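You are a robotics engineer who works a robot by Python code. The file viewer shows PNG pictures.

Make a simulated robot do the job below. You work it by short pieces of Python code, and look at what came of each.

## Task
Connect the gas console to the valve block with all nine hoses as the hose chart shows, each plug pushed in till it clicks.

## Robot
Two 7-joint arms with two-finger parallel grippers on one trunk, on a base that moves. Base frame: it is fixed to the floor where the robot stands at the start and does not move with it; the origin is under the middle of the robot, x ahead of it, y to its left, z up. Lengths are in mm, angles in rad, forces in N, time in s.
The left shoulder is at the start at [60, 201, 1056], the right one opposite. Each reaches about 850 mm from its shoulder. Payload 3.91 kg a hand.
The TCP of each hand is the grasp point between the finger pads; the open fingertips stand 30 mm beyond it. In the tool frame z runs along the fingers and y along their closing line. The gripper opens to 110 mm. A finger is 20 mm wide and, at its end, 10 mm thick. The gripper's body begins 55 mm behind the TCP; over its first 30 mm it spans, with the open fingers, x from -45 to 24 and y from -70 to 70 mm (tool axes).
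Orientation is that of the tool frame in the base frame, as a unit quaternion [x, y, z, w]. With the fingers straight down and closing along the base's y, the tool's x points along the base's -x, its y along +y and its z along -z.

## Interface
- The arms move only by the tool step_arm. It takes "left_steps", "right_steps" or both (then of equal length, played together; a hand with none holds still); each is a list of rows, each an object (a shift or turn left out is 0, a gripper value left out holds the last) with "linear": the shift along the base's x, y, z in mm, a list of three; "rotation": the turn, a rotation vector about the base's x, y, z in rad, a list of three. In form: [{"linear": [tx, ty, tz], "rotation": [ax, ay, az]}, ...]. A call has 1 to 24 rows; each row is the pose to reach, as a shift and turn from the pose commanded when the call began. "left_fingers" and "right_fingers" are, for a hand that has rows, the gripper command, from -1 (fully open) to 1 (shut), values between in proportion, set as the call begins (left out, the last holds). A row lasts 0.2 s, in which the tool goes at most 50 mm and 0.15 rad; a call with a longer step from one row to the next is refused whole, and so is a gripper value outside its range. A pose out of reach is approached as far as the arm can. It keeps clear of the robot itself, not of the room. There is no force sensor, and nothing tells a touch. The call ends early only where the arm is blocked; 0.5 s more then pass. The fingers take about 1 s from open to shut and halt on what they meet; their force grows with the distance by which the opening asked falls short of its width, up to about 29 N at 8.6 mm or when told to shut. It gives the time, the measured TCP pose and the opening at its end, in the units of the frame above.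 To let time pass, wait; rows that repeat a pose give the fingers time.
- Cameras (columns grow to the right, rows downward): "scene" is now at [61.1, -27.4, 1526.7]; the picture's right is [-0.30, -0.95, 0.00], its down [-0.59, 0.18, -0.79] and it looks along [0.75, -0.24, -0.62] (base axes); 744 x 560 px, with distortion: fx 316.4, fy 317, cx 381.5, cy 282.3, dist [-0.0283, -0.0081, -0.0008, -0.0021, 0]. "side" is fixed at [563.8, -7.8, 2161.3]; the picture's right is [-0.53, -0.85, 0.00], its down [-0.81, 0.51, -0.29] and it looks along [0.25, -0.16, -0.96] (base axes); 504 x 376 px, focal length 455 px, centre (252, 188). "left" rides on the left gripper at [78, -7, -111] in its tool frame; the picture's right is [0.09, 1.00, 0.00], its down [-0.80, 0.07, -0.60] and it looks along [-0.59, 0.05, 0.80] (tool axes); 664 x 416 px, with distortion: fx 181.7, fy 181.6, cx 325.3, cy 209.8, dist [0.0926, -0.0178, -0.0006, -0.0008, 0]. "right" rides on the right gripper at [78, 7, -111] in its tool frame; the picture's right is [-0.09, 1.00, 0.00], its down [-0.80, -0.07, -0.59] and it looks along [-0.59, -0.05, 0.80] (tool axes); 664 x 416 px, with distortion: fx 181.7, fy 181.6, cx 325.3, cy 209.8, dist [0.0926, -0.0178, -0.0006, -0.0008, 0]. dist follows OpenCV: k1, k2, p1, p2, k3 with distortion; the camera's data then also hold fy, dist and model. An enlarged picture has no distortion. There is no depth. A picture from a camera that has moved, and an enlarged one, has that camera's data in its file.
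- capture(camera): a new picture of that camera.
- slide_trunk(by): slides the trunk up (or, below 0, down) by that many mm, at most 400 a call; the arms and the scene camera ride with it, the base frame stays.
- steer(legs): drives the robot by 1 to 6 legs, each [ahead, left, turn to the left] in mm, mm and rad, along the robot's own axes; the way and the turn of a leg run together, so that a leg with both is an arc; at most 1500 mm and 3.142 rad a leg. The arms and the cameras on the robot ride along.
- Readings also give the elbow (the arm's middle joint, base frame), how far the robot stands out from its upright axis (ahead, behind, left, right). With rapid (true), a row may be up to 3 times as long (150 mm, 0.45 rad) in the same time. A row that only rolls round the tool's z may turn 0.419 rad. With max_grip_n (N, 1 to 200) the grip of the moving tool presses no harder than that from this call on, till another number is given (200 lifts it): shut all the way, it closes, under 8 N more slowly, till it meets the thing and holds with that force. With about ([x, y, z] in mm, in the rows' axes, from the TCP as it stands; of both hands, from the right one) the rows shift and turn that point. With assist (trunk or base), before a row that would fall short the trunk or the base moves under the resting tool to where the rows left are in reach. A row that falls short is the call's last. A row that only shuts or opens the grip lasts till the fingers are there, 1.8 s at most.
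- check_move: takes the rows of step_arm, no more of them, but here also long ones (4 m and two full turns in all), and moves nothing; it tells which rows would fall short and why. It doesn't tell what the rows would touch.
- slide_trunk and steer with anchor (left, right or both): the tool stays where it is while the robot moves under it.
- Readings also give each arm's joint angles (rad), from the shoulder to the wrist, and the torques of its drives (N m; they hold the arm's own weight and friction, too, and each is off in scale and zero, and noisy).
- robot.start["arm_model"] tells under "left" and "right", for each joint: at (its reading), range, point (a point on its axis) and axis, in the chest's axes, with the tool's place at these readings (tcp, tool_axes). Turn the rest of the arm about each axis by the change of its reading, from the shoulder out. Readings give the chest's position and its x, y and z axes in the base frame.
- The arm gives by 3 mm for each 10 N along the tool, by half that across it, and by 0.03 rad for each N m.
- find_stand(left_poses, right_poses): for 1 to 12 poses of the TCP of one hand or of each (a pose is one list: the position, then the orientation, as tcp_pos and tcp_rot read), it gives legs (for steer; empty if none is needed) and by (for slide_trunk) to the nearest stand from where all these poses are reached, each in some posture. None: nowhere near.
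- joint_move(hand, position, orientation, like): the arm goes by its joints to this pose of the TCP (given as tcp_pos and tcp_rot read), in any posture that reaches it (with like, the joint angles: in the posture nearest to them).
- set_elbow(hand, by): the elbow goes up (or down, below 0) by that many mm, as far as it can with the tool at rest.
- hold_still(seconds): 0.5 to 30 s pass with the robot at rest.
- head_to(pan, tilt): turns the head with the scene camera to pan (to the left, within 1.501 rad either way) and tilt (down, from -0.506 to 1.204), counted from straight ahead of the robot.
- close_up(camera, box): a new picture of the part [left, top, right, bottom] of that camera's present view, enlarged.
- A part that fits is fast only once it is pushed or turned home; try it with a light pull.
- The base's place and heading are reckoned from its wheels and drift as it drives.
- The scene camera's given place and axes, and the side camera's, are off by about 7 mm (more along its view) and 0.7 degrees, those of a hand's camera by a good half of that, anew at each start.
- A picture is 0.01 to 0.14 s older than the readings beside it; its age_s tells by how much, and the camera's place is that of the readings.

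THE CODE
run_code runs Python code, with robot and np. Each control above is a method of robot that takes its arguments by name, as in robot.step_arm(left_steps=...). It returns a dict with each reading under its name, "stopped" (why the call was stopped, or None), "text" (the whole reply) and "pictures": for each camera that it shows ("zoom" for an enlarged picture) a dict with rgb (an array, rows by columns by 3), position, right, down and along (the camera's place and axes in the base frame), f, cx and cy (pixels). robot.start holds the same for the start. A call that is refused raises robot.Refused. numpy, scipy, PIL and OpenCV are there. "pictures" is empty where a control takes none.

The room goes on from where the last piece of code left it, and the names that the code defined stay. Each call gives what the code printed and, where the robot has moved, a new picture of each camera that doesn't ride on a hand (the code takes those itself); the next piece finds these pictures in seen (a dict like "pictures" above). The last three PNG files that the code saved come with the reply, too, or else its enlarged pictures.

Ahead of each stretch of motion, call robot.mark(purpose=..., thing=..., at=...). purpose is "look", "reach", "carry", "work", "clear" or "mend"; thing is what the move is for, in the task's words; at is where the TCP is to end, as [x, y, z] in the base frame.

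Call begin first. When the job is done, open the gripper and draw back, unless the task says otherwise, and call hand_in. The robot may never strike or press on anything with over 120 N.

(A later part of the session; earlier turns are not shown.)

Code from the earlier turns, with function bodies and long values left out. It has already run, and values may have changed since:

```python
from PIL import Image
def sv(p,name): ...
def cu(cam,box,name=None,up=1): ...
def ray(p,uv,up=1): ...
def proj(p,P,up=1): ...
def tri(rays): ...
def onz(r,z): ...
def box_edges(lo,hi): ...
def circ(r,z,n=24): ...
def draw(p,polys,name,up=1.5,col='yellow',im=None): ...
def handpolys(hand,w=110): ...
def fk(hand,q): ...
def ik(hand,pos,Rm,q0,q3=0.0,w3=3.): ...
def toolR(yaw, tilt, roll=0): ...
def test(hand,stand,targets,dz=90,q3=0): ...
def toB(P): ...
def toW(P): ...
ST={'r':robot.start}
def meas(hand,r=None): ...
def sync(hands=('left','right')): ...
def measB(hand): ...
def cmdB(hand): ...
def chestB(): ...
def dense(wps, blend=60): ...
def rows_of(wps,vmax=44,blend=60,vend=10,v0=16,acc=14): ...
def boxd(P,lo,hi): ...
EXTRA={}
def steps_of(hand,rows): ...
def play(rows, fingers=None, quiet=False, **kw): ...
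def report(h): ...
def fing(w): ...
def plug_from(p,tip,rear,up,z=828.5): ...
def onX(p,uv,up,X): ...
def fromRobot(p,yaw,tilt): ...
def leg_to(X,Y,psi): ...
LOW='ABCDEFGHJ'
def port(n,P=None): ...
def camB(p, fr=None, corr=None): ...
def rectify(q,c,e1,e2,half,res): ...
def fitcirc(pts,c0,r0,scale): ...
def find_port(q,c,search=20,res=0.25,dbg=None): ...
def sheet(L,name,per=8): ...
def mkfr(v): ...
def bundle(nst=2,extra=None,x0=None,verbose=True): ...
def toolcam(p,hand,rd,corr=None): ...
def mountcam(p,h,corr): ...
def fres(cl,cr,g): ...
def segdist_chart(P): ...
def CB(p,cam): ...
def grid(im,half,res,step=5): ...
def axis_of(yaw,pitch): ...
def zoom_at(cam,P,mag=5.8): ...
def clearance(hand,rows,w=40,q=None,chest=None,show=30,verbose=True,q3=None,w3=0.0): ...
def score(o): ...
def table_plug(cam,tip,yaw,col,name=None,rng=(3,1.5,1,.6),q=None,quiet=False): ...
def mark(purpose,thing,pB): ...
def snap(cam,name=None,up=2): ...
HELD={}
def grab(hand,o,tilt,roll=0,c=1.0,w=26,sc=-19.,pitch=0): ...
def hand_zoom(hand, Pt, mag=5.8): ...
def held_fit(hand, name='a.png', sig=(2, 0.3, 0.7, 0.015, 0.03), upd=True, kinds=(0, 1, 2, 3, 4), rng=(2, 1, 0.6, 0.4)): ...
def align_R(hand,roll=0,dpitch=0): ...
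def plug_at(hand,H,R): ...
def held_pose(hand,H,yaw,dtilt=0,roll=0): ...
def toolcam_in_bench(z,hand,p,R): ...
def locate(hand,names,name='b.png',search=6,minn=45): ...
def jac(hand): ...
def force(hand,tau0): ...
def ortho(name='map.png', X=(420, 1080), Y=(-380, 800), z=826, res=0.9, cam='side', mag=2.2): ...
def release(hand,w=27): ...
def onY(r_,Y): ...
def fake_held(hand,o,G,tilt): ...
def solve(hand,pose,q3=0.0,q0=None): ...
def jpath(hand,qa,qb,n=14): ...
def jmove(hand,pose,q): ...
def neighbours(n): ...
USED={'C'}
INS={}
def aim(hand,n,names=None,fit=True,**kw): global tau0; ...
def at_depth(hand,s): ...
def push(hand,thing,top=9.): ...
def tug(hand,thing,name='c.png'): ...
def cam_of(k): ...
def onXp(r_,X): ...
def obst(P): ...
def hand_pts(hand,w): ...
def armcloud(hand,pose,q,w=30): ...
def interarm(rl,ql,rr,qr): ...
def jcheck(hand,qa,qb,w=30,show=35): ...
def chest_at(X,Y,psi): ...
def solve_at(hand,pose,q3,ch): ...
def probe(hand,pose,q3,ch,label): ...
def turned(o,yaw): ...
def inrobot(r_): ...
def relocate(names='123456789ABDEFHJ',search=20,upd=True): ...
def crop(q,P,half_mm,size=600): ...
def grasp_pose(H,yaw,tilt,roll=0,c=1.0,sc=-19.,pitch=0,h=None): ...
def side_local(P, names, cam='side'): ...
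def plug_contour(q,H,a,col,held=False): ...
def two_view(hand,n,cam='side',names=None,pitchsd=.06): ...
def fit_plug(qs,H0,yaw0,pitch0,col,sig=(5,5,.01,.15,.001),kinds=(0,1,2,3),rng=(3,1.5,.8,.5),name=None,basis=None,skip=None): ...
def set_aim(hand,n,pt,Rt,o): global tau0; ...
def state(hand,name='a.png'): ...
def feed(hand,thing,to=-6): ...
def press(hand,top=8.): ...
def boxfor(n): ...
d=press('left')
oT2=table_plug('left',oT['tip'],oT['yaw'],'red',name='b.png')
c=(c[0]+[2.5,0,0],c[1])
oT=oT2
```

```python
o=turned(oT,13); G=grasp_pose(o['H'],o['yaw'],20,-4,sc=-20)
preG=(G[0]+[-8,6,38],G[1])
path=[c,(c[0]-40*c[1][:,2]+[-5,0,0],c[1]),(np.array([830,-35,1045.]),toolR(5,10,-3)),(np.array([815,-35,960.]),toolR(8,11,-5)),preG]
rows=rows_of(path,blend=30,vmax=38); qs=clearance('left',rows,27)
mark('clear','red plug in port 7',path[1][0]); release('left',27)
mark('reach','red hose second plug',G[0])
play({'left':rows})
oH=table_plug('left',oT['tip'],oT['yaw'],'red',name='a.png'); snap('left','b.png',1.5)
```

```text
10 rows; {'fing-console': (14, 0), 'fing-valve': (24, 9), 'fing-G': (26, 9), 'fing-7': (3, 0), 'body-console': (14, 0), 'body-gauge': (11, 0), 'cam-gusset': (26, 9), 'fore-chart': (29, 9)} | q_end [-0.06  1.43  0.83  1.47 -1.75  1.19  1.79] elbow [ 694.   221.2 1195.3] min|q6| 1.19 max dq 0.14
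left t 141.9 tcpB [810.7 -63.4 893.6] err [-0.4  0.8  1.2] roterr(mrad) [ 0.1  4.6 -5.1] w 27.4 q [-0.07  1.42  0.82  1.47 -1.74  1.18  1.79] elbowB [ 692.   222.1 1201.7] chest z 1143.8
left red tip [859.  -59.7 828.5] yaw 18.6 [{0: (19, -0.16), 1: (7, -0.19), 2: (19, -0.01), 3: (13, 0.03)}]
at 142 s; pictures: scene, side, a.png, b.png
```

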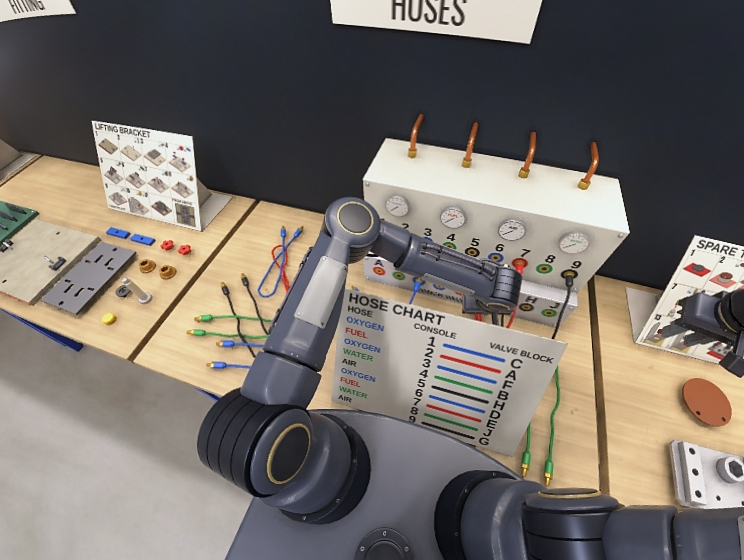

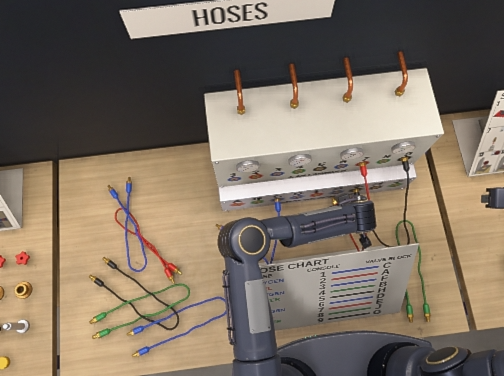

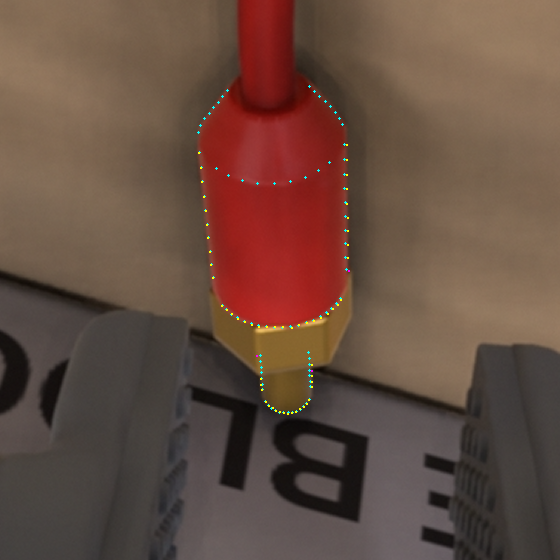

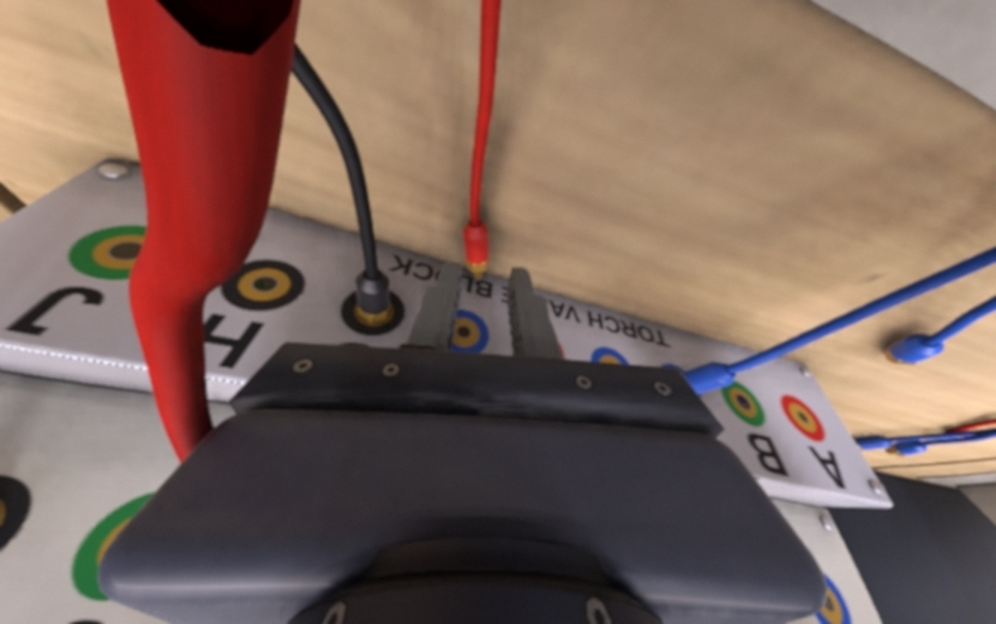

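```python
grab('left',turned(oH,14),20,-4,sc=-20)
w=ST['r']['left_grip_width']
if 14.8<w<17.5:
    held_fit('left','c.png')
    c=cmdB('left'); pre=plug_at('left',port('E')-[24,0,0]-np.array([-1.5,.5,.5]),align_R('left',0))
    rows=rows_of([c,(c[0]+[-14,10,28],c[1]),pre],blend=25,vmax=30,vend=6); clearance('left',rows,16)
    mark('carry','red hose to port E',pre[0]); play({'left':rows})
    aim('left','E')
```

```text
down err [-0.   1.2  1.3]
left t 144.3 tcpB [818.8 -69.2 856.2] err [-0.   1.3  1.8] roterr(mrad) [ 2.3  2.2 -5.8] w 15.8 q [-0.08  1.5   0.79  1.4  -1.78  1.15  1.8 ] elbowB [ 694.8  210.2 1174.5] chest z 1142.3
held: dH [ 1.1  0.3 -0.5] dtip [1.1 0.4 0.1] yaw 0.8 pitch 2.6 [{0: (17, 0.06), 1: (3, -0.14), 2: (19, -0.04), 3: (13, -0.01), 4: (5, 0.12)}]
6 rows; {'fing-valve': (23, 0), 'fing-table': (14, 0), 'body-valve': (21, 0), 'cam-gusset': (21, 0), 'fore-chart': (22, 0), 'upper-chart': (26, 0)} | q_end [ 0.08  1.32  0.84  1.59 -1.67  1.15  1.46] elbow [ 684.5  278.6 1214.1] min|q6| 1.15 max dq 0.11
left t 145.9 tcpB [810.4  -6.5 908. ] err [ 0.4 -0.1  1.4] roterr(mrad) [ 4.   1.6 -1.1] w 15.8 q [ 0.07  1.31  0.84  1.6  -1.67  1.15  1.47] elbowB [ 685.1  276.6 1220.6] chest z 1143.4
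held: dH [ 2.   0.3 -1.1] dtip [ 2.   0.4 -0.4] yaw 0.4 pitch 2.8 [{0: (11, 0.19), 1: (2, -0.26), 2: (19, -0.02), 3: (13, -0.02), 4: (6, 0.17)}]
locate [('A', 144, 0.2), ('B', 144, 0.1), ('D', 135, 0.1), ('E', 78, 1.1), ('F', 144, 0.1), ('H', 144, 0.4), ('J', 144, 0.1), ('C', 111, 0.4), ('G', 111, 0.6)] true-cmd [-1.1  0.7  1.6  4.1 -0.1 -1.2] sd [0.1 0.1 0.3 0.4 6.  0.5]
tip-port [-8.7  0.1  0.6] axis [1.0, -0.007, 0.003]
at 146 s; pictures: scene, side, c.png, a.png, b.png
```

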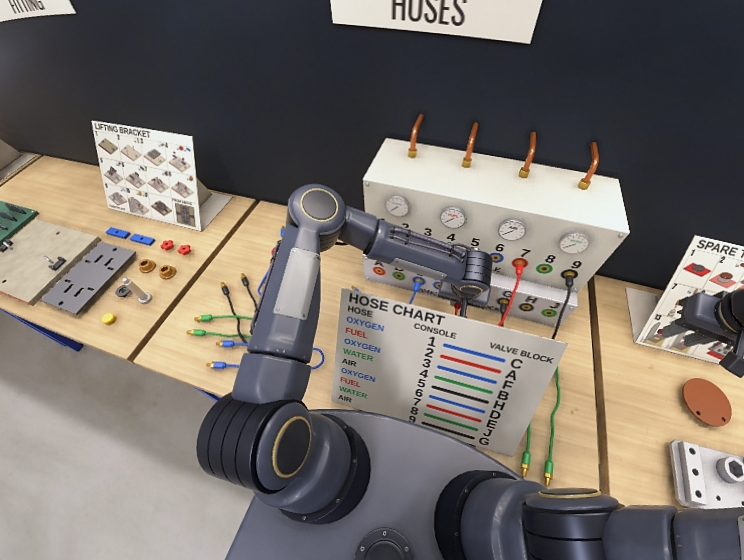

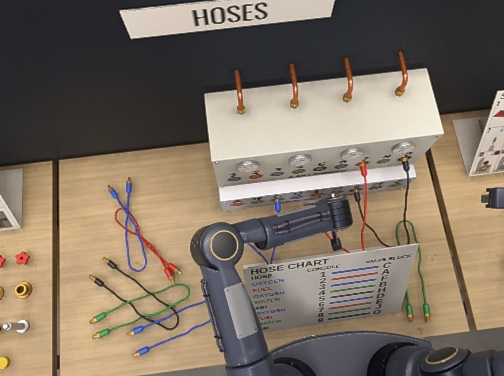

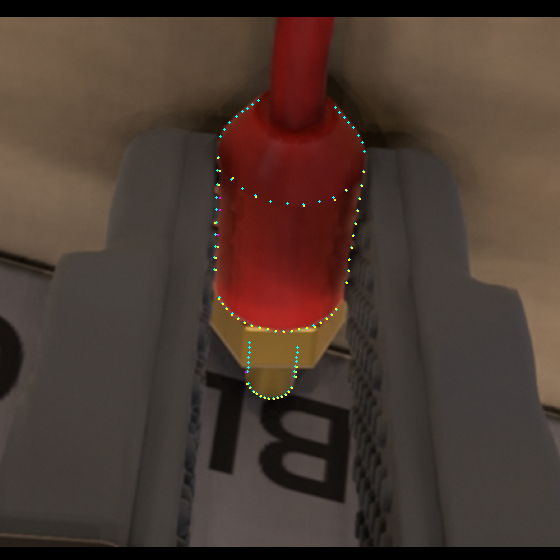

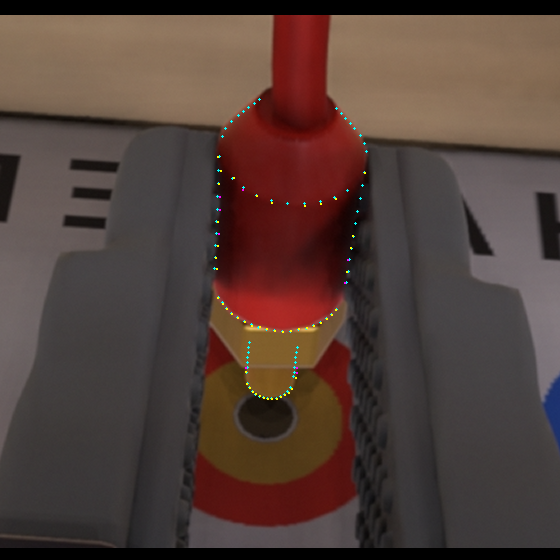

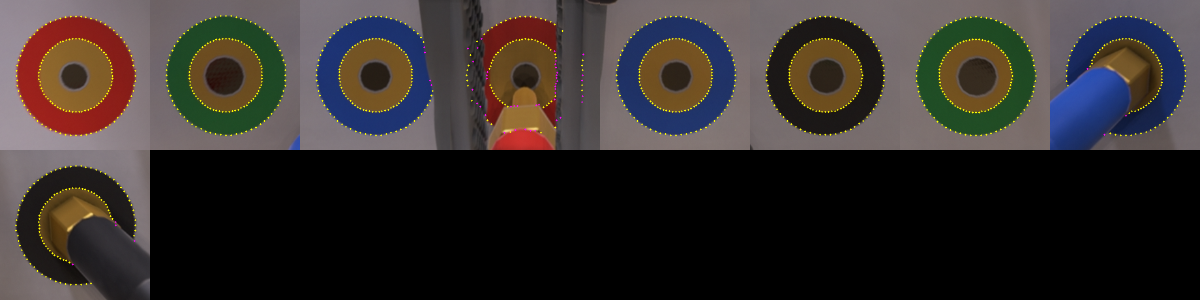

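```python
def cross(hand,cam,name='a.png',names=None):
    I=INS[hand]; n=I['n']; row=LOW if str(n) in LOW else '123456789'; i=row.index(str(n))
    q2=side_local(port(n)+[-15,0,0],names or [row[j] for j in range(max(0,i-2),min(9,i+3))],cam)
    Hh=port(n)+I['tip']-14*I['ax']
    o=fit_plug(q2,Hh,np.arctan2(I['ax'][1],I['ax'][0]),np.arcsin(I['ax'][2]),HELD[hand]['col'],sig=(.01,.01,.01,.0001,.0001),kinds=(0,1,2,3,4),rng=(1.2,),name=name)
    print(cam,o['info']); return q2
qa=cross('left','side','a.png'); qb=cross('left','right','b.png')
```

```text
side local shift px [[0.1, 0.0], [0.1, 0.0], [0.1, 0.0], [-0.1, 0.0], [0.1, 0.0]]
side [{0: (2, 0.1), 1: (2, -0.33), 3: (10, 0.04), 4: (0, -1.08)}]
right local shift px [[10.3, 1.5], [7.5, 2.1]]
right [{0: (3, 0.13), 1: (7, -0.1), 3: (12, -0.13), 4: (1, -0.64)}]
at 146 s; pictures: a.png, b.png
```

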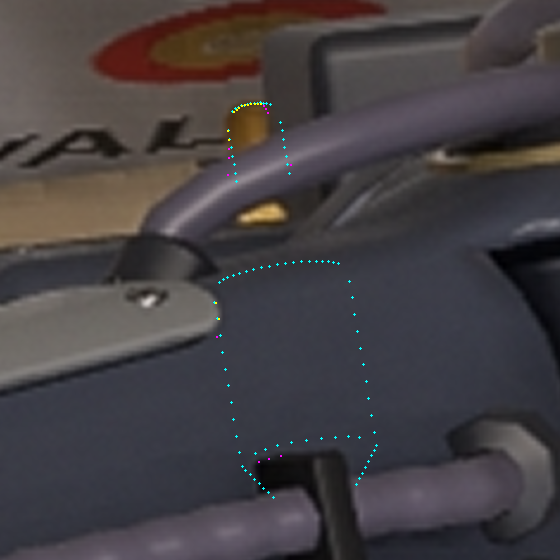

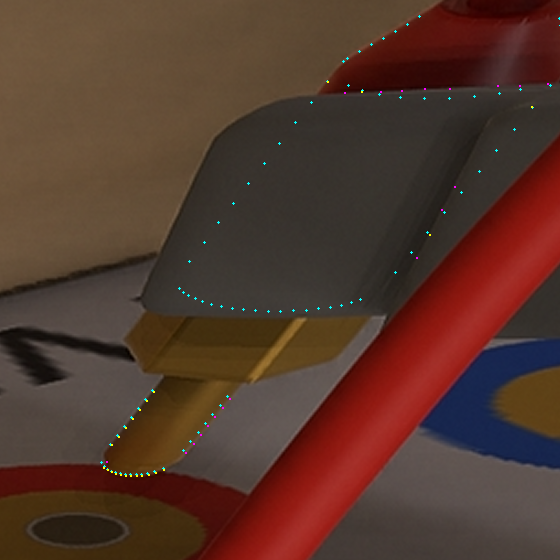

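```python
def insert(hand,thing):
    d=feed(hand,thing)
    if d<-8.0: print('not running freely'); return False
    d=press(hand)
    if d<-0.9: print('not home'); return False
    d2=tug(hand,thing)
    ok=d2>d-0.7; print('HOLDS' if ok else 'CAME OUT')
    if ok: USED.add(str(INS[hand]['n'])); EXTRA[str(INS[hand]['n'])]=boxfor(INS[hand]['n'])
    return ok
insert('left','red plug into port E')
```

```text
locate [('A', 144, 0.1), ('B', 144, 0.1), ('D', 144, 0.2), ('F', 144, 0.1), ('H', 144, 0.3), ('J', 144, 0.2), ('C', 111, 0.3), ('G', 111, 0.5)] true-cmd [-3.3  0.8  1.7  5.9 -0.  -4.3] sd [0.1 0.1 0.2 0.4 6.  0.5]
H-port [-8.2  0.   0. ] slip [ 0.1 -0.   0. ] pitch 0.4 depth -8.12 [{2: (19, -0.03), 4: (6, 0.06)}] F [ 3.2 -1.1 -2.3] lag 2.2
not running freely
at 147 s; pictures: scene, side, a.png
```

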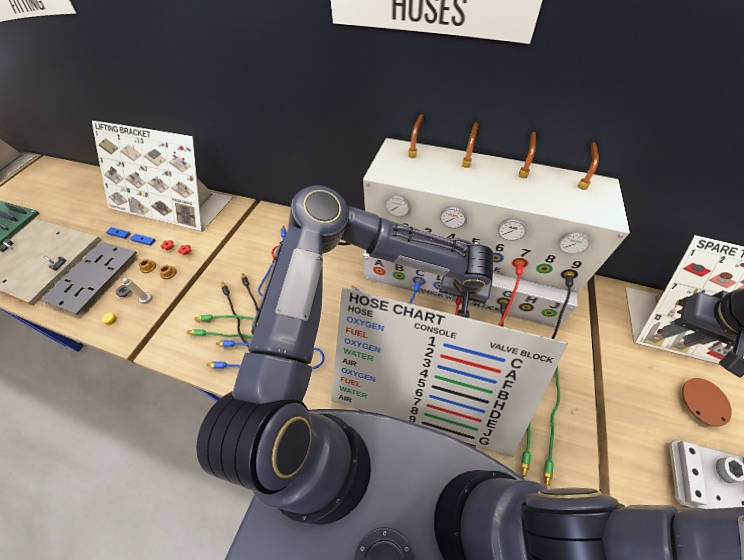

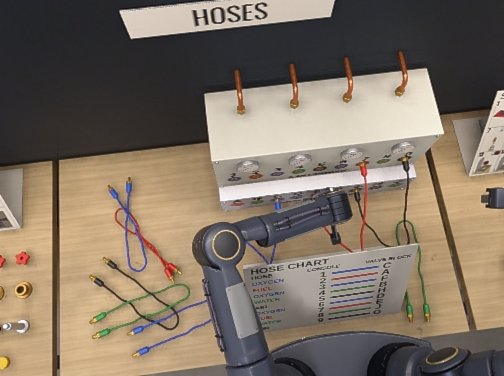

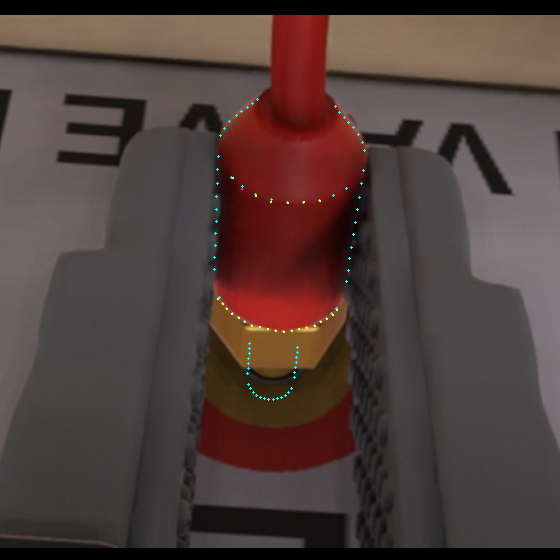

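```python
def finish(hand,thing):
    d=press(hand)
    if d<-0.9: print('not home'); return False
    d2=tug(hand,thing)
    ok=d2>d-0.7; print('HOLDS' if ok else 'CAME OUT')
    if ok: USED.add(str(INS[hand]['n'])); EXTRA[str(INS[hand]['n'])]=boxfor(INS[hand]['n'])
    return ok
def insert(hand,thing):
    d=feed(hand,thing)
    if d<-9.0: print('not running freely'); return False
    return finish(hand,thing)
finish('left','red plug in port E')
ortho('map.png',X=(420,1080),Y=(150,800),res=0.6,mag=3.5)
```

```text
locate [('A', 144, 0.2), ('B', 143, 0.2), ('D', 144, 0.1), ('F', 142, 0.3), ('H', 126, 0.7), ('C', 111, 0.4), ('G', 112, 1.0)] true-cmd [-9.1  0.8  1.6  7.4  0.  -4. ] sd [0.1 0.1 0.1 0.5 6.  0.6]
H-port [0.2 0.1 0. ] slip [ 0.2 -0.   0. ] pitch 0.7 depth 0.17 [{2: (19, -0.05), 4: (8, 0.03)}] F [18.  -1.7 -0.5] lag 8.1
err [4.  1.2 1.3]
locate [('A', 144, 0.2), ('B', 144, 0.1), ('D', 144, 0.1), ('F', 144, 0.2), ('H', 144, 0.4), ('J', 144, 0.2), ('C', 111, 0.2), ('G', 111, 0.4)] true-cmd [ 2.2  0.9  1.5  3.7  0.  -4.3] sd [0.1 0.1 0.1 0.4 6.  0.5]
H-port [ 0.1  0.1 -0.1] slip [ 0.3 -0.   0. ] pitch 0.8 depth -0.00 [{2: (19, -0.05), 4: (6, 0.04)}] F [-6.9  0.  -1.4] lag -3.3
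HOLDS
at 149 s; pictures: scene, side, b.png, c.png, map.png
```

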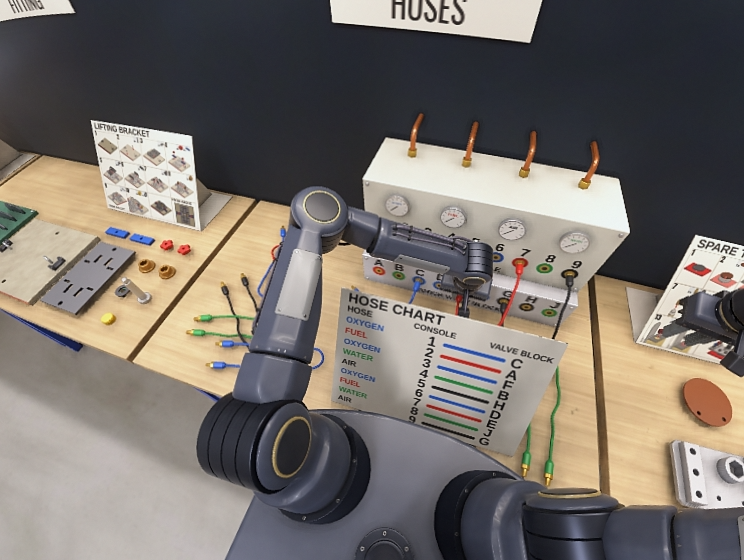

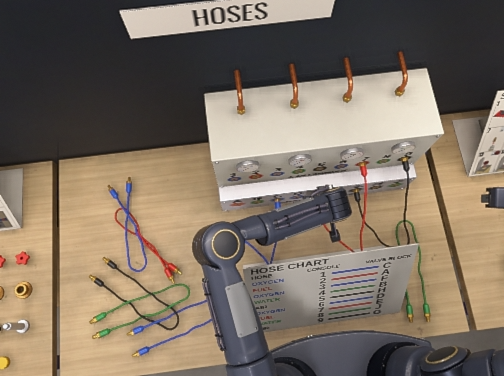

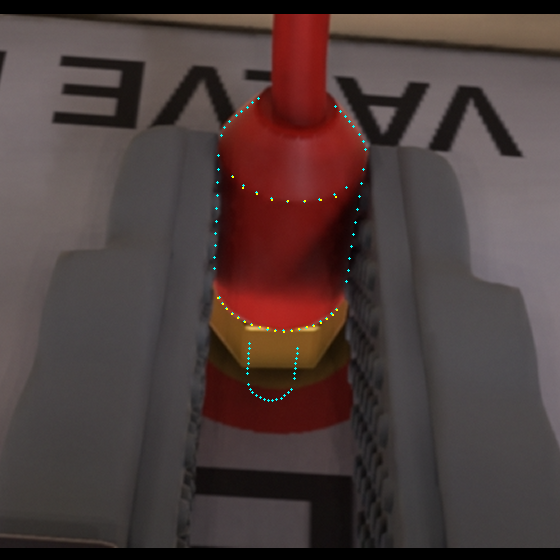

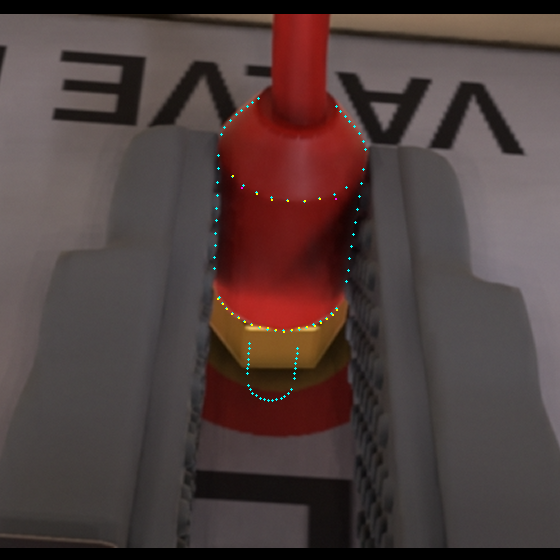

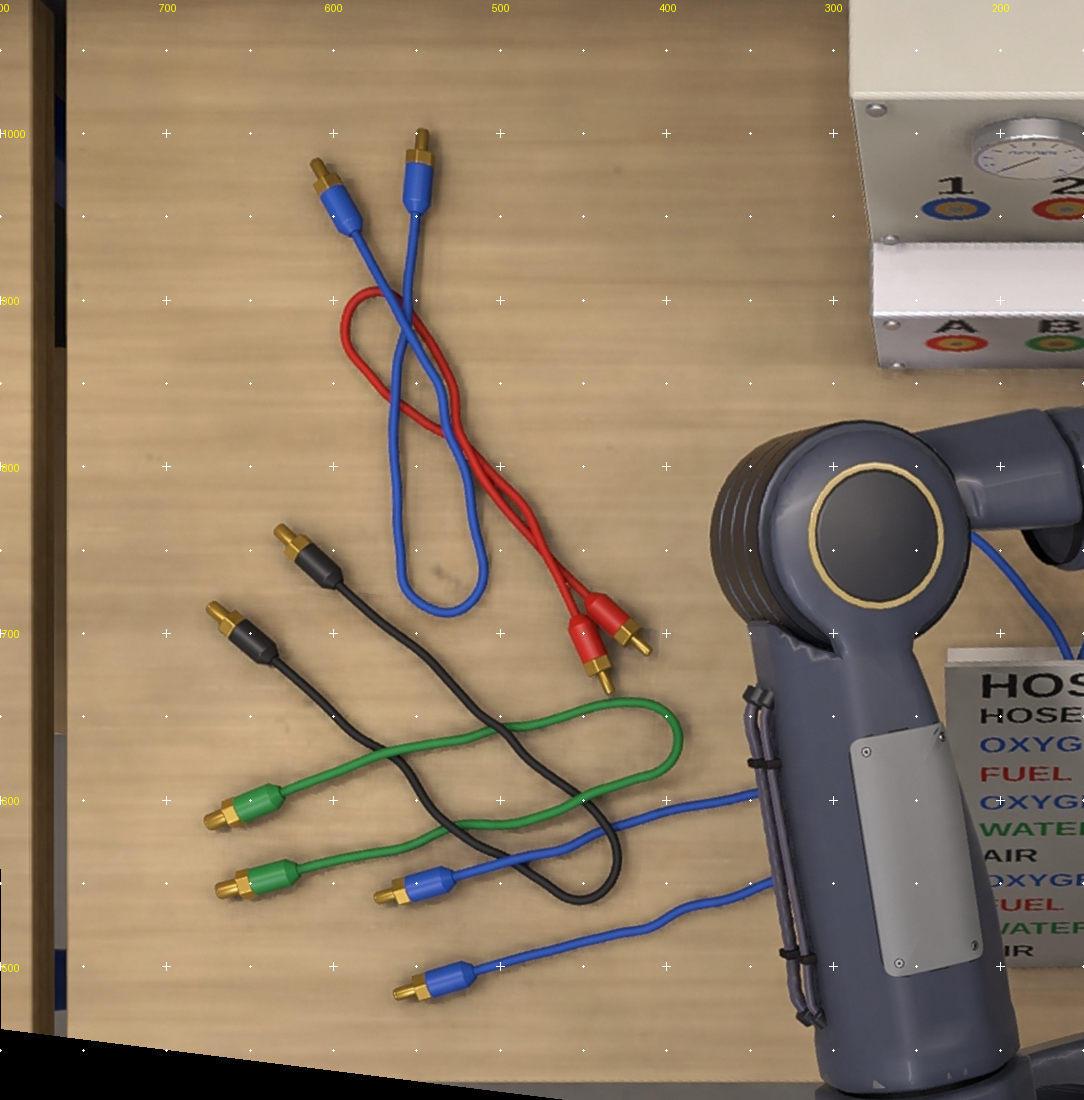

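```python
oB=table_plug('side',(483,562),106,'blue',name='a.png')
G=grasp_pose(oB['H'],oB['yaw'],24,0,sc=-20); preG=(G[0]-45*G[1][:,2],G[1])
c=cmdB('left'); c=(c[0]+[2.5,0,0],c[1])
path=[c,(c[0]+[-10,0,55],toolR(0,14)),(np.array([815,120,975.]),toolR(5,10)),(np.array([800,330,975.]),toolR(20,10)),(np.array([660,480,975.]),toolR(70,16)),(preG[0]+[15,0,35],toolR(100,22)),preG]
rl=rows_of(path,blend=70); ql=clearance('left',rl,27); print(ql[::3].round(2)); clearance('left',[G],26,q=ql[-1])
fake_held('left',oB,G,24)
path=[G,(G[0]+[10,-5,80],G[1]),held_pose('left',[600,470,1100],80,0),held_pose('left',[720,430,1300],40,5),held_pose('left',[850,380,1385],10,12),held_pose('left',[872,290,1385],0,12),held_pose('left',[872,290,1290],0,10),held_pose('left',[868,107,1165],0,3,-3),plug_at('left',port('3')-[24,0,0],align_R('left',-5))]
rows=rows_of(path); qs=clearance('left',rows,17,q=ql[-1]); print(qs[::3].round(2))
print(robot.start['arm_model']['left'])
```

```text
side blue tip [483.1 562.9 828.5] yaw 106.8 [{0: (20, -0.05), 1: (7, 0.05), 2: (19, 0.02), 3: (13, 0.03)}]
23 rows; {'fing-valve': (13, 0), 'fing-E': (4, 0), 'cam-chart': (27, 7)} | q_end [ 1.54  0.6   0.75  2.31 -1.89  0.92  2.6 ] elbow [ 367.8  500.2 1339.6] min|q6| 0.81 max dq 0.17
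[[ 0.1  1.3  0.9  1.5 -1.6  1.2  1.4]
 [ 0.3  1.1  1.   1.6 -1.4  1.2  1.3]
 [ 0.6  1.   1.   1.8 -1.4  1.2  1.2]
 [ 0.9  0.8  1.   1.8 -1.4  1.1  1.1]
 [ 1.1  0.7  1.   1.9 -1.4  1.   1.4]
 [ 1.3  0.5  1.   2.  -1.4  0.9  1.6]
 [ 1.5  0.5  0.9  2.2 -1.6  0.8  2.1]
 [ 1.5  0.6  0.8  2.3 -1.9  0.9  2.5]]
1 rows; {'fing-table': (1, 0)} | q_end [ 1.55  0.74  0.67  2.23 -2.04  0.94  2.63] elbow [ 366.3  525.8 1298.3] min|q6| 0.94 max dq 0.00
31 rows; {'fing-gauge': (26, 26), 'fing-table': (17, 0), 'body-gauge': (28, 29)} | q_end [ 0.2   0.8   0.67  1.74 -1.32  0.81  1.19] elbow [ 598.2  351.9 1347.4] min|q6| 0.71 max dq 0.28
[[ 1.6  0.7  0.7  2.2 -2.   0.9  2.6]
 [ 1.6  0.3  0.9  2.3 -1.5  0.8  2.2]
 [ 1.4 -0.2  0.9  2.2 -0.8  0.8  1.5]
 [ 1.1 -0.3  0.8  2.  -0.5  1.   0.9]
 [ 1.  -0.2  0.8  1.6 -0.4  1.2  0.6]
 [ 0.8  0.   0.9  1.3 -0.6  1.3  0.4]
 [ 0.5  0.3  1.   1.1 -0.8  1.4  0.3]
 [ 0.5  0.3  1.   1.5 -0.8  1.1  0.5]
 [ 0.2  0.5  0.9  1.6 -1.   1.1  0.8]
 [ 0.2  0.7  0.8  1.7 -1.2  0.9  1.1]
 [ 0.2  0.8  0.7  1.7 -1.3  0.8  1.2]]
{'at': [-0.00908, 0.36338, -0.00244, 1.73852, -0.39916, 1.07652, 0.20438], 'range': [[-2.25147, 2.25147], [-1.46608, 2.05949], [-2.56563, 2.56563], [0.03491, 2.6529], [-2.86234, 2.86234], [-2.00713, 2.00713], [-3.00197, 3.00197]], 'point': [[58.5, 146.0, -150.8], [58.3, 201.1, 0.4], [94.2, 233.3, 89.6], [177.9, 308.3, 297.8], [264.1, 290.5, 250.6], [447.2, 252.6, 150.3], [447.4, 252.6, 80.3]], 'axis': [[-0.0015, 0.3426, 0.9395], [0.0096, 0.9394, -0.3426], [-0.354, -0.3173, -0.8798], [0.0073, 0.9397, -0.3418], [-0.8631, 0.1786, 0.4725], [0.203, 0.9792, 0.0007], [-0.0023, -0.0003, 1.0]], 'slides': [False, False, False, False, False, False, False], 'tcp': [447.7, 252.7, -54.7], 'tool_axes': [[-1.0, 0.0, -0.0023], [0.0, 1.0, 0.0003], [0.0023, 0.0003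, -1.0]]}
at 149 s; pictures: a.png
```

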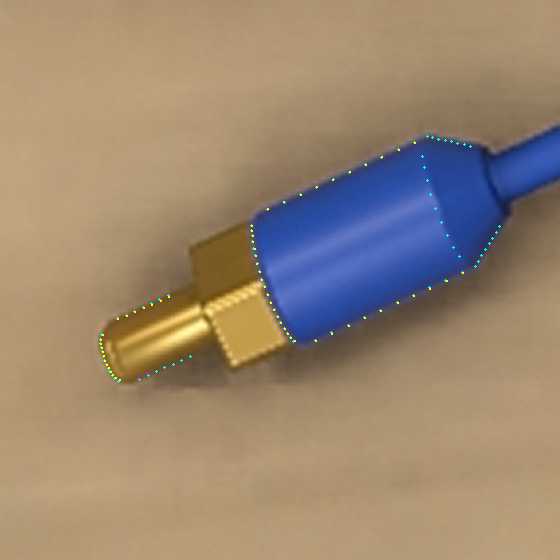

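```python
mark('clear','red plug in port E',path[0][0]*0+c[0]+[-10,0,55]); release('left',27)
mark('reach','blue hose plug',G[0])
play({'left':rl})
oH=table_plug('left',oB['tip'],oB['yaw'],'blue',name='a.png')
ortho('map.png',X=(560,1000),Y=(-330,330),res=0.6,mag=3.5)
```

```text
left t 155.0 tcpB [501.4 505.  893.8] err [ 0.4  1.3 -0.1] roterr(mrad) [ 2.7  4.2 -4.7] w 26.8 q [ 1.51  0.59  0.72  2.3  -1.89  0.92  2.6 ] elbowB [ 368.5  501.9 1340.5] chest z 1144.6
left blue tip [482.3 561.4 828.5] yaw 106.9 [{0: (20, -0.08), 1: (8, -0.01), 2: (19, -0.03), 3: (13, 0.03)}]
at 155 s; pictures: scene, side, a.png, map.png
```

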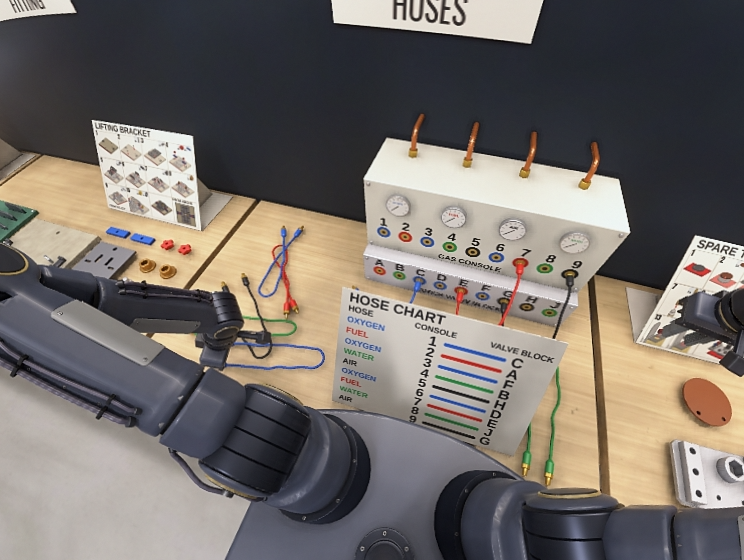

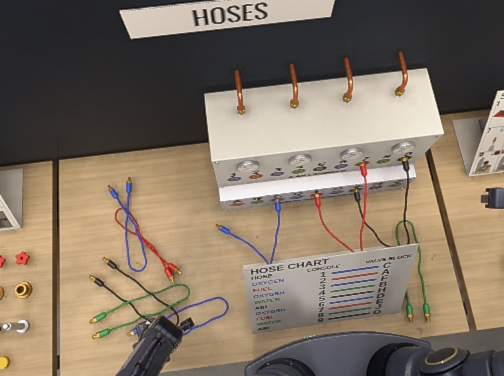

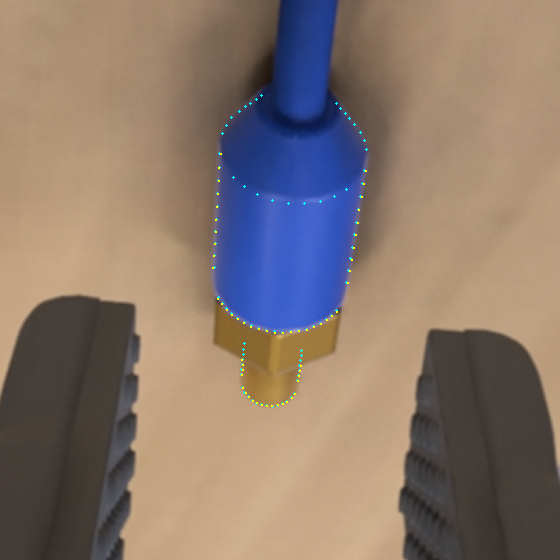

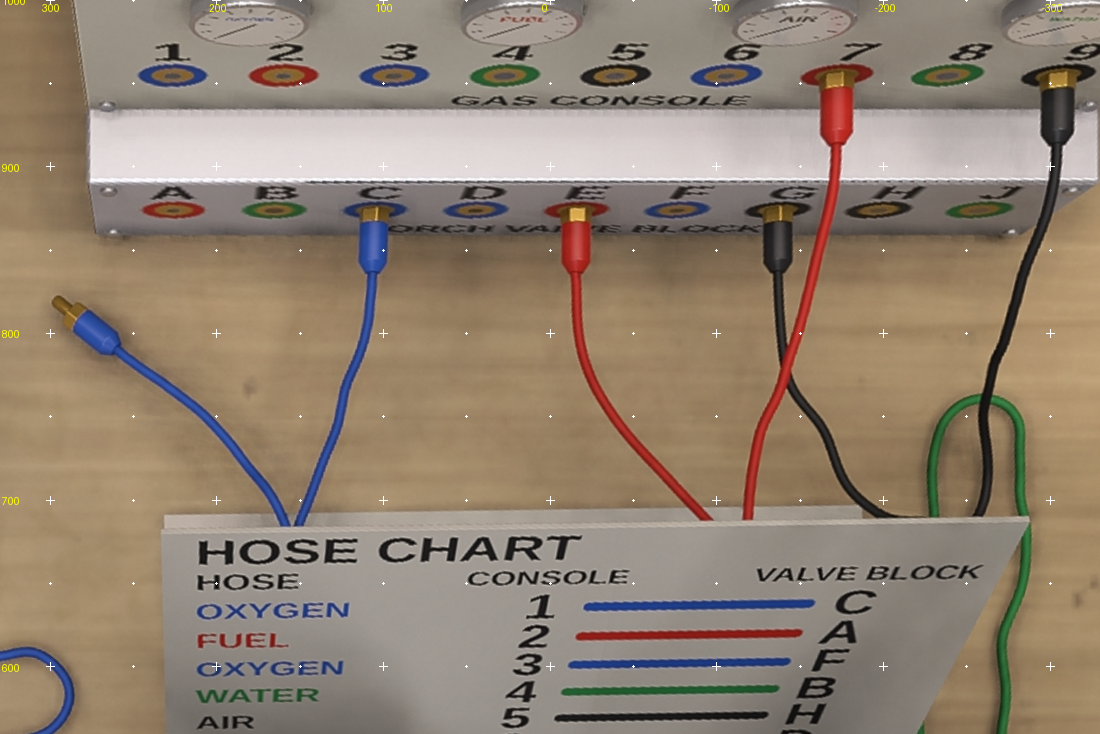

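```python
grab('left',oH,24,0,sc=-20)
w=ST['r']['left_grip_width']
if 14.8<w<17.5:
    c=cmdB('left')
    path=[c,(c[0]+[8,-10,70],c[1]),held_pose('left',[560,440,1080],90,0),held_pose('left',[640,400,1270],65,0)]
    rows=rows_of(path,vmax=36); qs=clearance('left',rows,17); print(qs[::2].round(2))
    if np.abs(qs[:,5]).min()>0.4:
        mark('carry','blue hose to port 3',port('3')-[52,0,-25])
        play({'left':rows})
        held_fit('left','a.png')
        ortho('map.png',X=(420,1050),Y=(150,800),res=0.7,mag=3)
```

```text
down err [-1.4  0.5  0.5]
left t 157.7 tcpB [494.4 521.2 853.4] err [-0.5  1.5  0.6] roterr(mrad) [-1.6  7.   2. ] w 15.4 q [ 1.53  0.74  0.66  2.23 -2.03  0.94  2.64] elbowB [ 369.3  524.5 1302.3] chest z 1144.1
16 rows; {'fing-table': (16, 0)} | q_end [ 0.93 -0.37  0.79  1.75 -0.43  1.36  0.99] elbow [ 285.3  242.3 1474.1] min|q6| 0.74 max dq 0.23
[[ 1.5  0.7  0.7  2.2 -2.   0.9  2.6]
 [ 1.5  0.5  0.8  2.3 -1.7  0.9  2.5]
 [ 1.5  0.2  0.9  2.4 -1.4  0.8  2.3]
 [ 1.5 -0.1  1.   2.4 -1.   0.7  1.9]
 [ 1.2 -0.3  0.8  2.3 -0.7  0.8  1.6]
 [ 1.1 -0.4  0.8  2.1 -0.5  1.   1.3]
 [ 1.  -0.4  0.8  2.  -0.5  1.2  1.1]
 [ 0.9 -0.4  0.8  1.8 -0.4  1.3  1. ]]
left t 162.0 tcpB [ 627.8  373.4 1295.9] err [0.3 0.2 1.6] roterr(mrad) [6.7 0.9 1.8] w 15.4 q [ 0.97 -0.39  0.8   1.75 -0.41  1.35  0.96] elbowB [ 287.   232.4 1476.3] chest z 1145.0
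held: dH [ 0.9 -0.   0.9] dtip [0.8 0.1 2.6] yaw 0.4 pitch 6.8 [{0: (10, 0.04), 1: (8, -0.11), 2: (19, -0.04), 3: (13, -0.01)}]
at 163 s; pictures: scene, side, a.png, map.png
```

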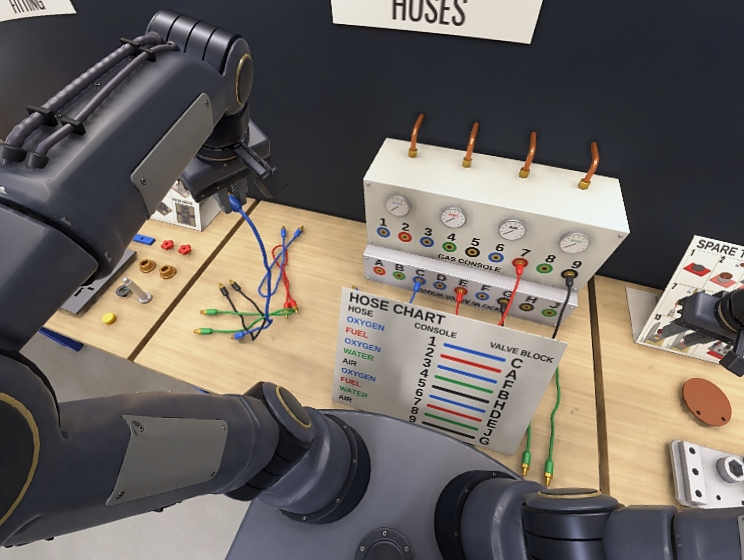

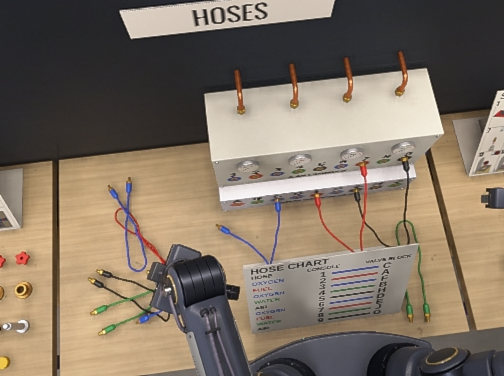

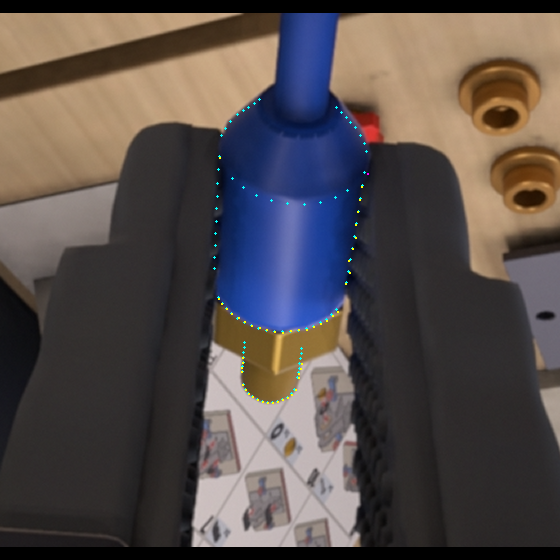

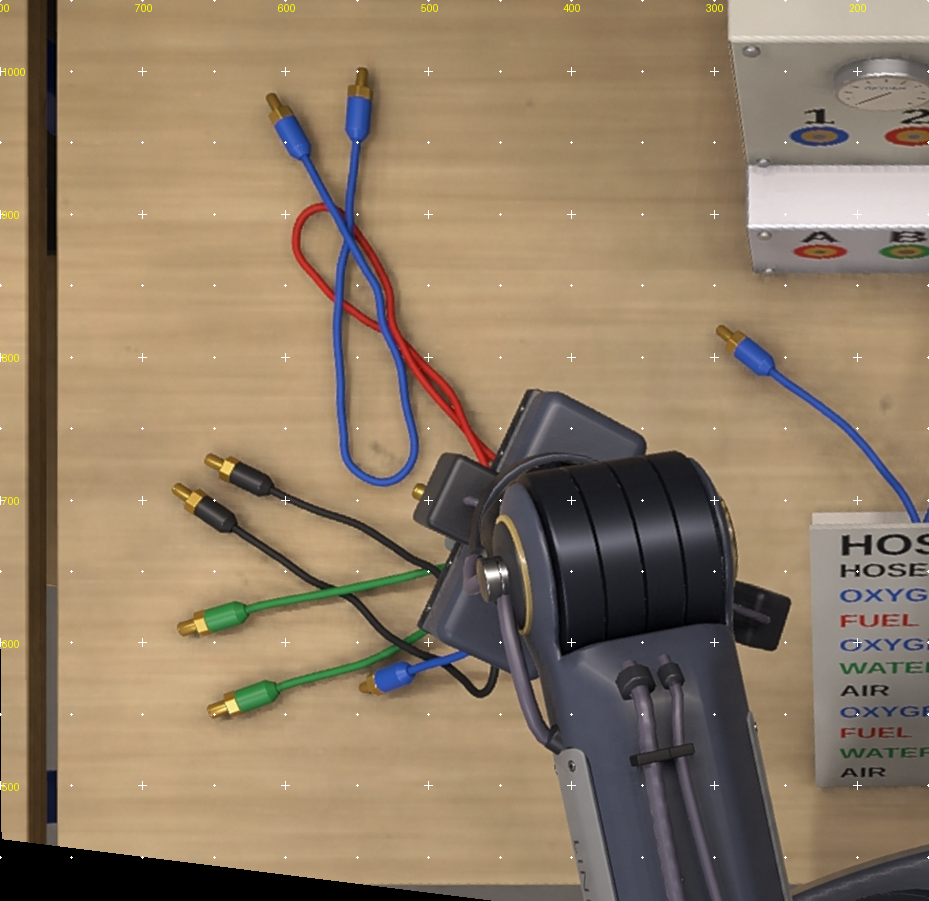

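```python
a=cu('scene',[180,250,320,355],'a.png')
```

```text
at 163 s; pictures: a.png
```

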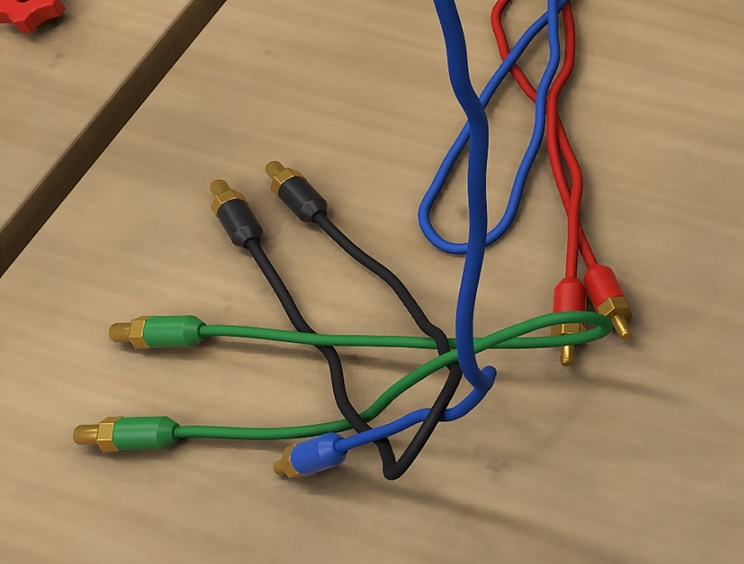

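```python
path=[cmdB('left'),held_pose('left',[680,370,1350],50,3),held_pose('left',[750,370,1420],30,8)]
rows=rows_of(path,vmax=28); qs=clearance('left',rows,17); print(qs[::2].round(2))
play({'left':rows})
held_fit('left','b.png',sig=(2,.3,1.0,.015,.08))
a=cu('scene',[170,200,370,350],'a.png')
```

```text
9 rows; {} | q_end [ 0.86 -0.01  1.18  1.16 -0.71  1.61  0.58] elbow [ 356.   340.  1463.6] min|q6| 1.37 max dq 0.08
[[ 1.  -0.4  0.8  1.7 -0.4  1.4  0.9]
 [ 0.9 -0.3  0.9  1.6 -0.4  1.5  0.8]
 [ 0.9 -0.2  1.   1.4 -0.5  1.5  0.7]
 [ 0.9 -0.1  1.1  1.3 -0.6  1.6  0.6]
 [ 0.9 -0.   1.2  1.2 -0.7  1.6  0.6]]
left t 164.9 tcpB [ 720.7  354.1 1438.8] err [-0.3  0.8 -0.1] roterr(mrad) [-1.4  4.8 -0.2] w 15.4 q [ 0.86 -0.01  1.17  1.15 -0.7   1.62  0.57] elbowB [ 353.5  342.2 1464.3] chest z 1145.0
held: dH [ 0.1 -0.   1.6] dtip [-0.1  0.   3.5] yaw 0.1 pitch 7.8 [{0: (15, 0.06), 1: (4, -0.25), 2: (19, -0.02), 3: (13, 0.02), 4: (6, -0.2)}]
at 168 s; pictures: scene, side, b.png, a.png
```

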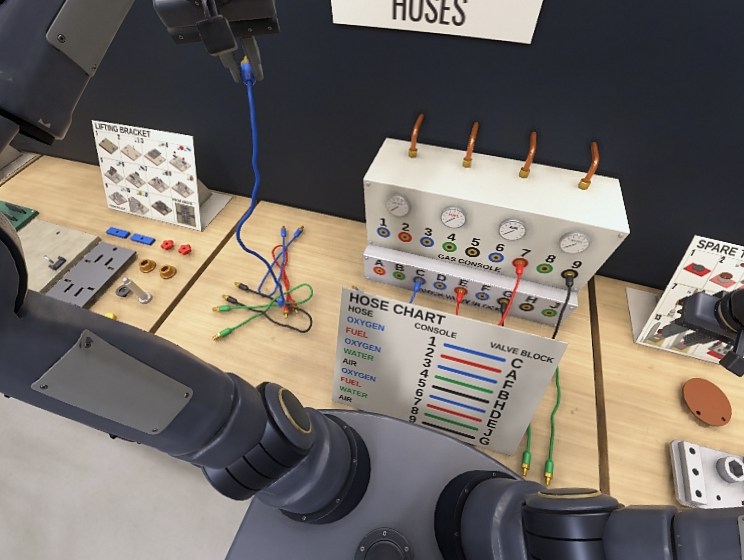

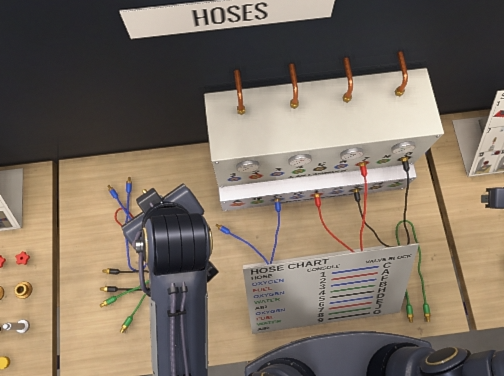

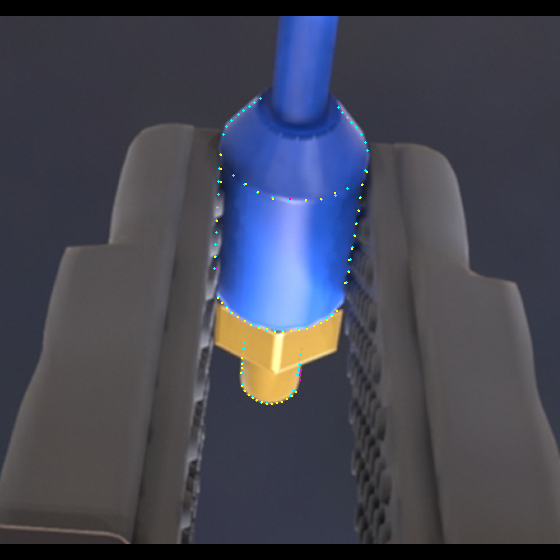

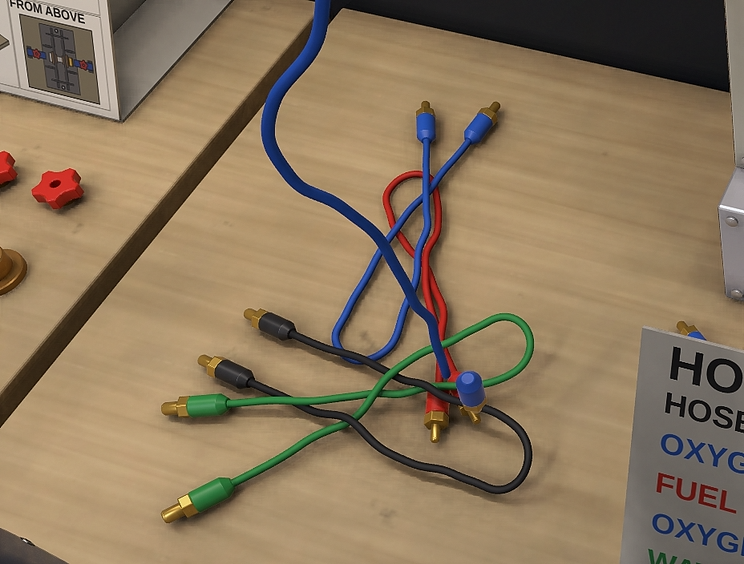

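```python
a=cu('scene',[240,260,330,328],'a.png')
b=cu('scene',[240,260,330,328],'b.png')
```

```text
at 172 s; pictures: a.png, b.png
```

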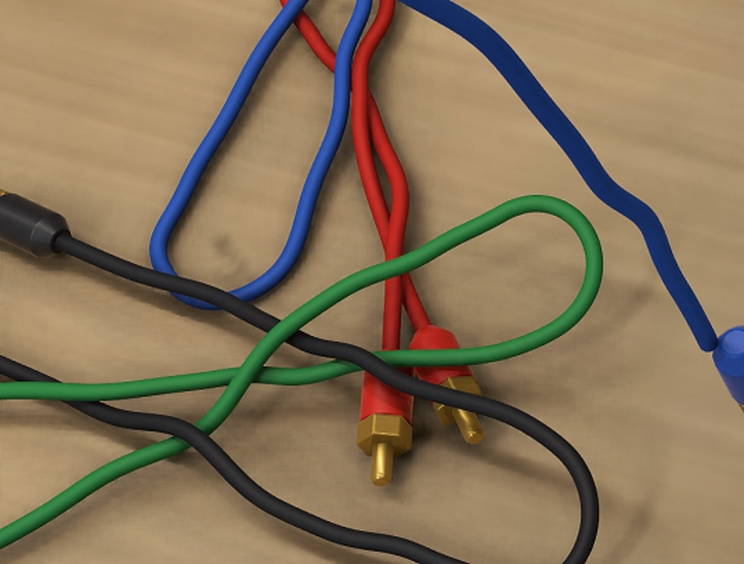

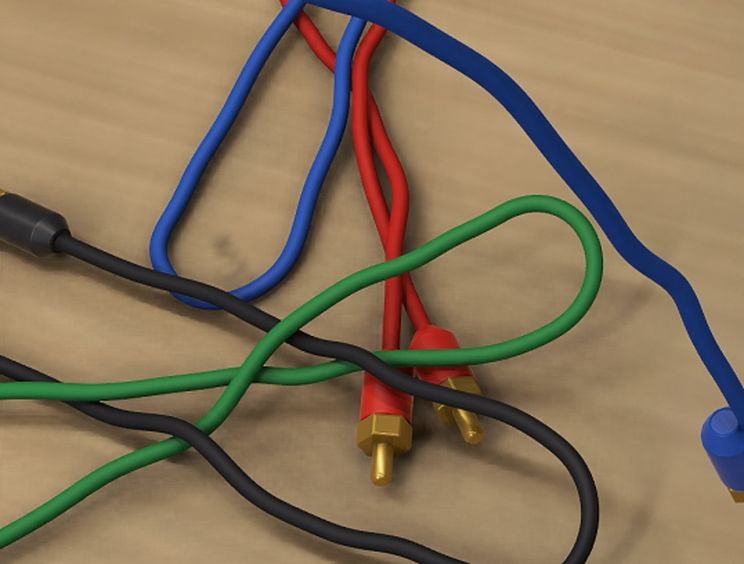

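```python
path=[cmdB('left'),held_pose('left',[872,235,1390],0,8)]
rows=rows_of(path,vmax=26,v0=8,vend=5,acc=7); qs=clearance('left',rows,17)
play({'left':rows})
ims=[]
for i in range(4):
    p=CB(cu('scene',[300,190,460,310]),'scene'); ims.append(np.array(Image.fromarray(p['rgb']).resize((496,372)))); 
Image.fromarray(np.vstack([np.hstack(ims[:2]),np.hstack(ims[2:])])).save('a.png')
```

```text
10 rows; {} | q_end [ 0.28  0.47  1.19  0.98 -1.07  1.65  0.45] elbow [ 505.3  369.4 1413.7] min|q6| 1.62 max dq 0.09
left t 178.3 tcpB [ 838.7  235.9 1407.7] err [-0.8  0.9 -0.6] roterr(mrad) [ 4.5 -4.4 -3.3] w 15.4 q [ 0.31  0.47  1.24  0.99 -1.09  1.66  0.45] elbowB [ 507.6  374.3 1408.3] chest z 1144.1
at 180 s; pictures: scene, side, a.png
```

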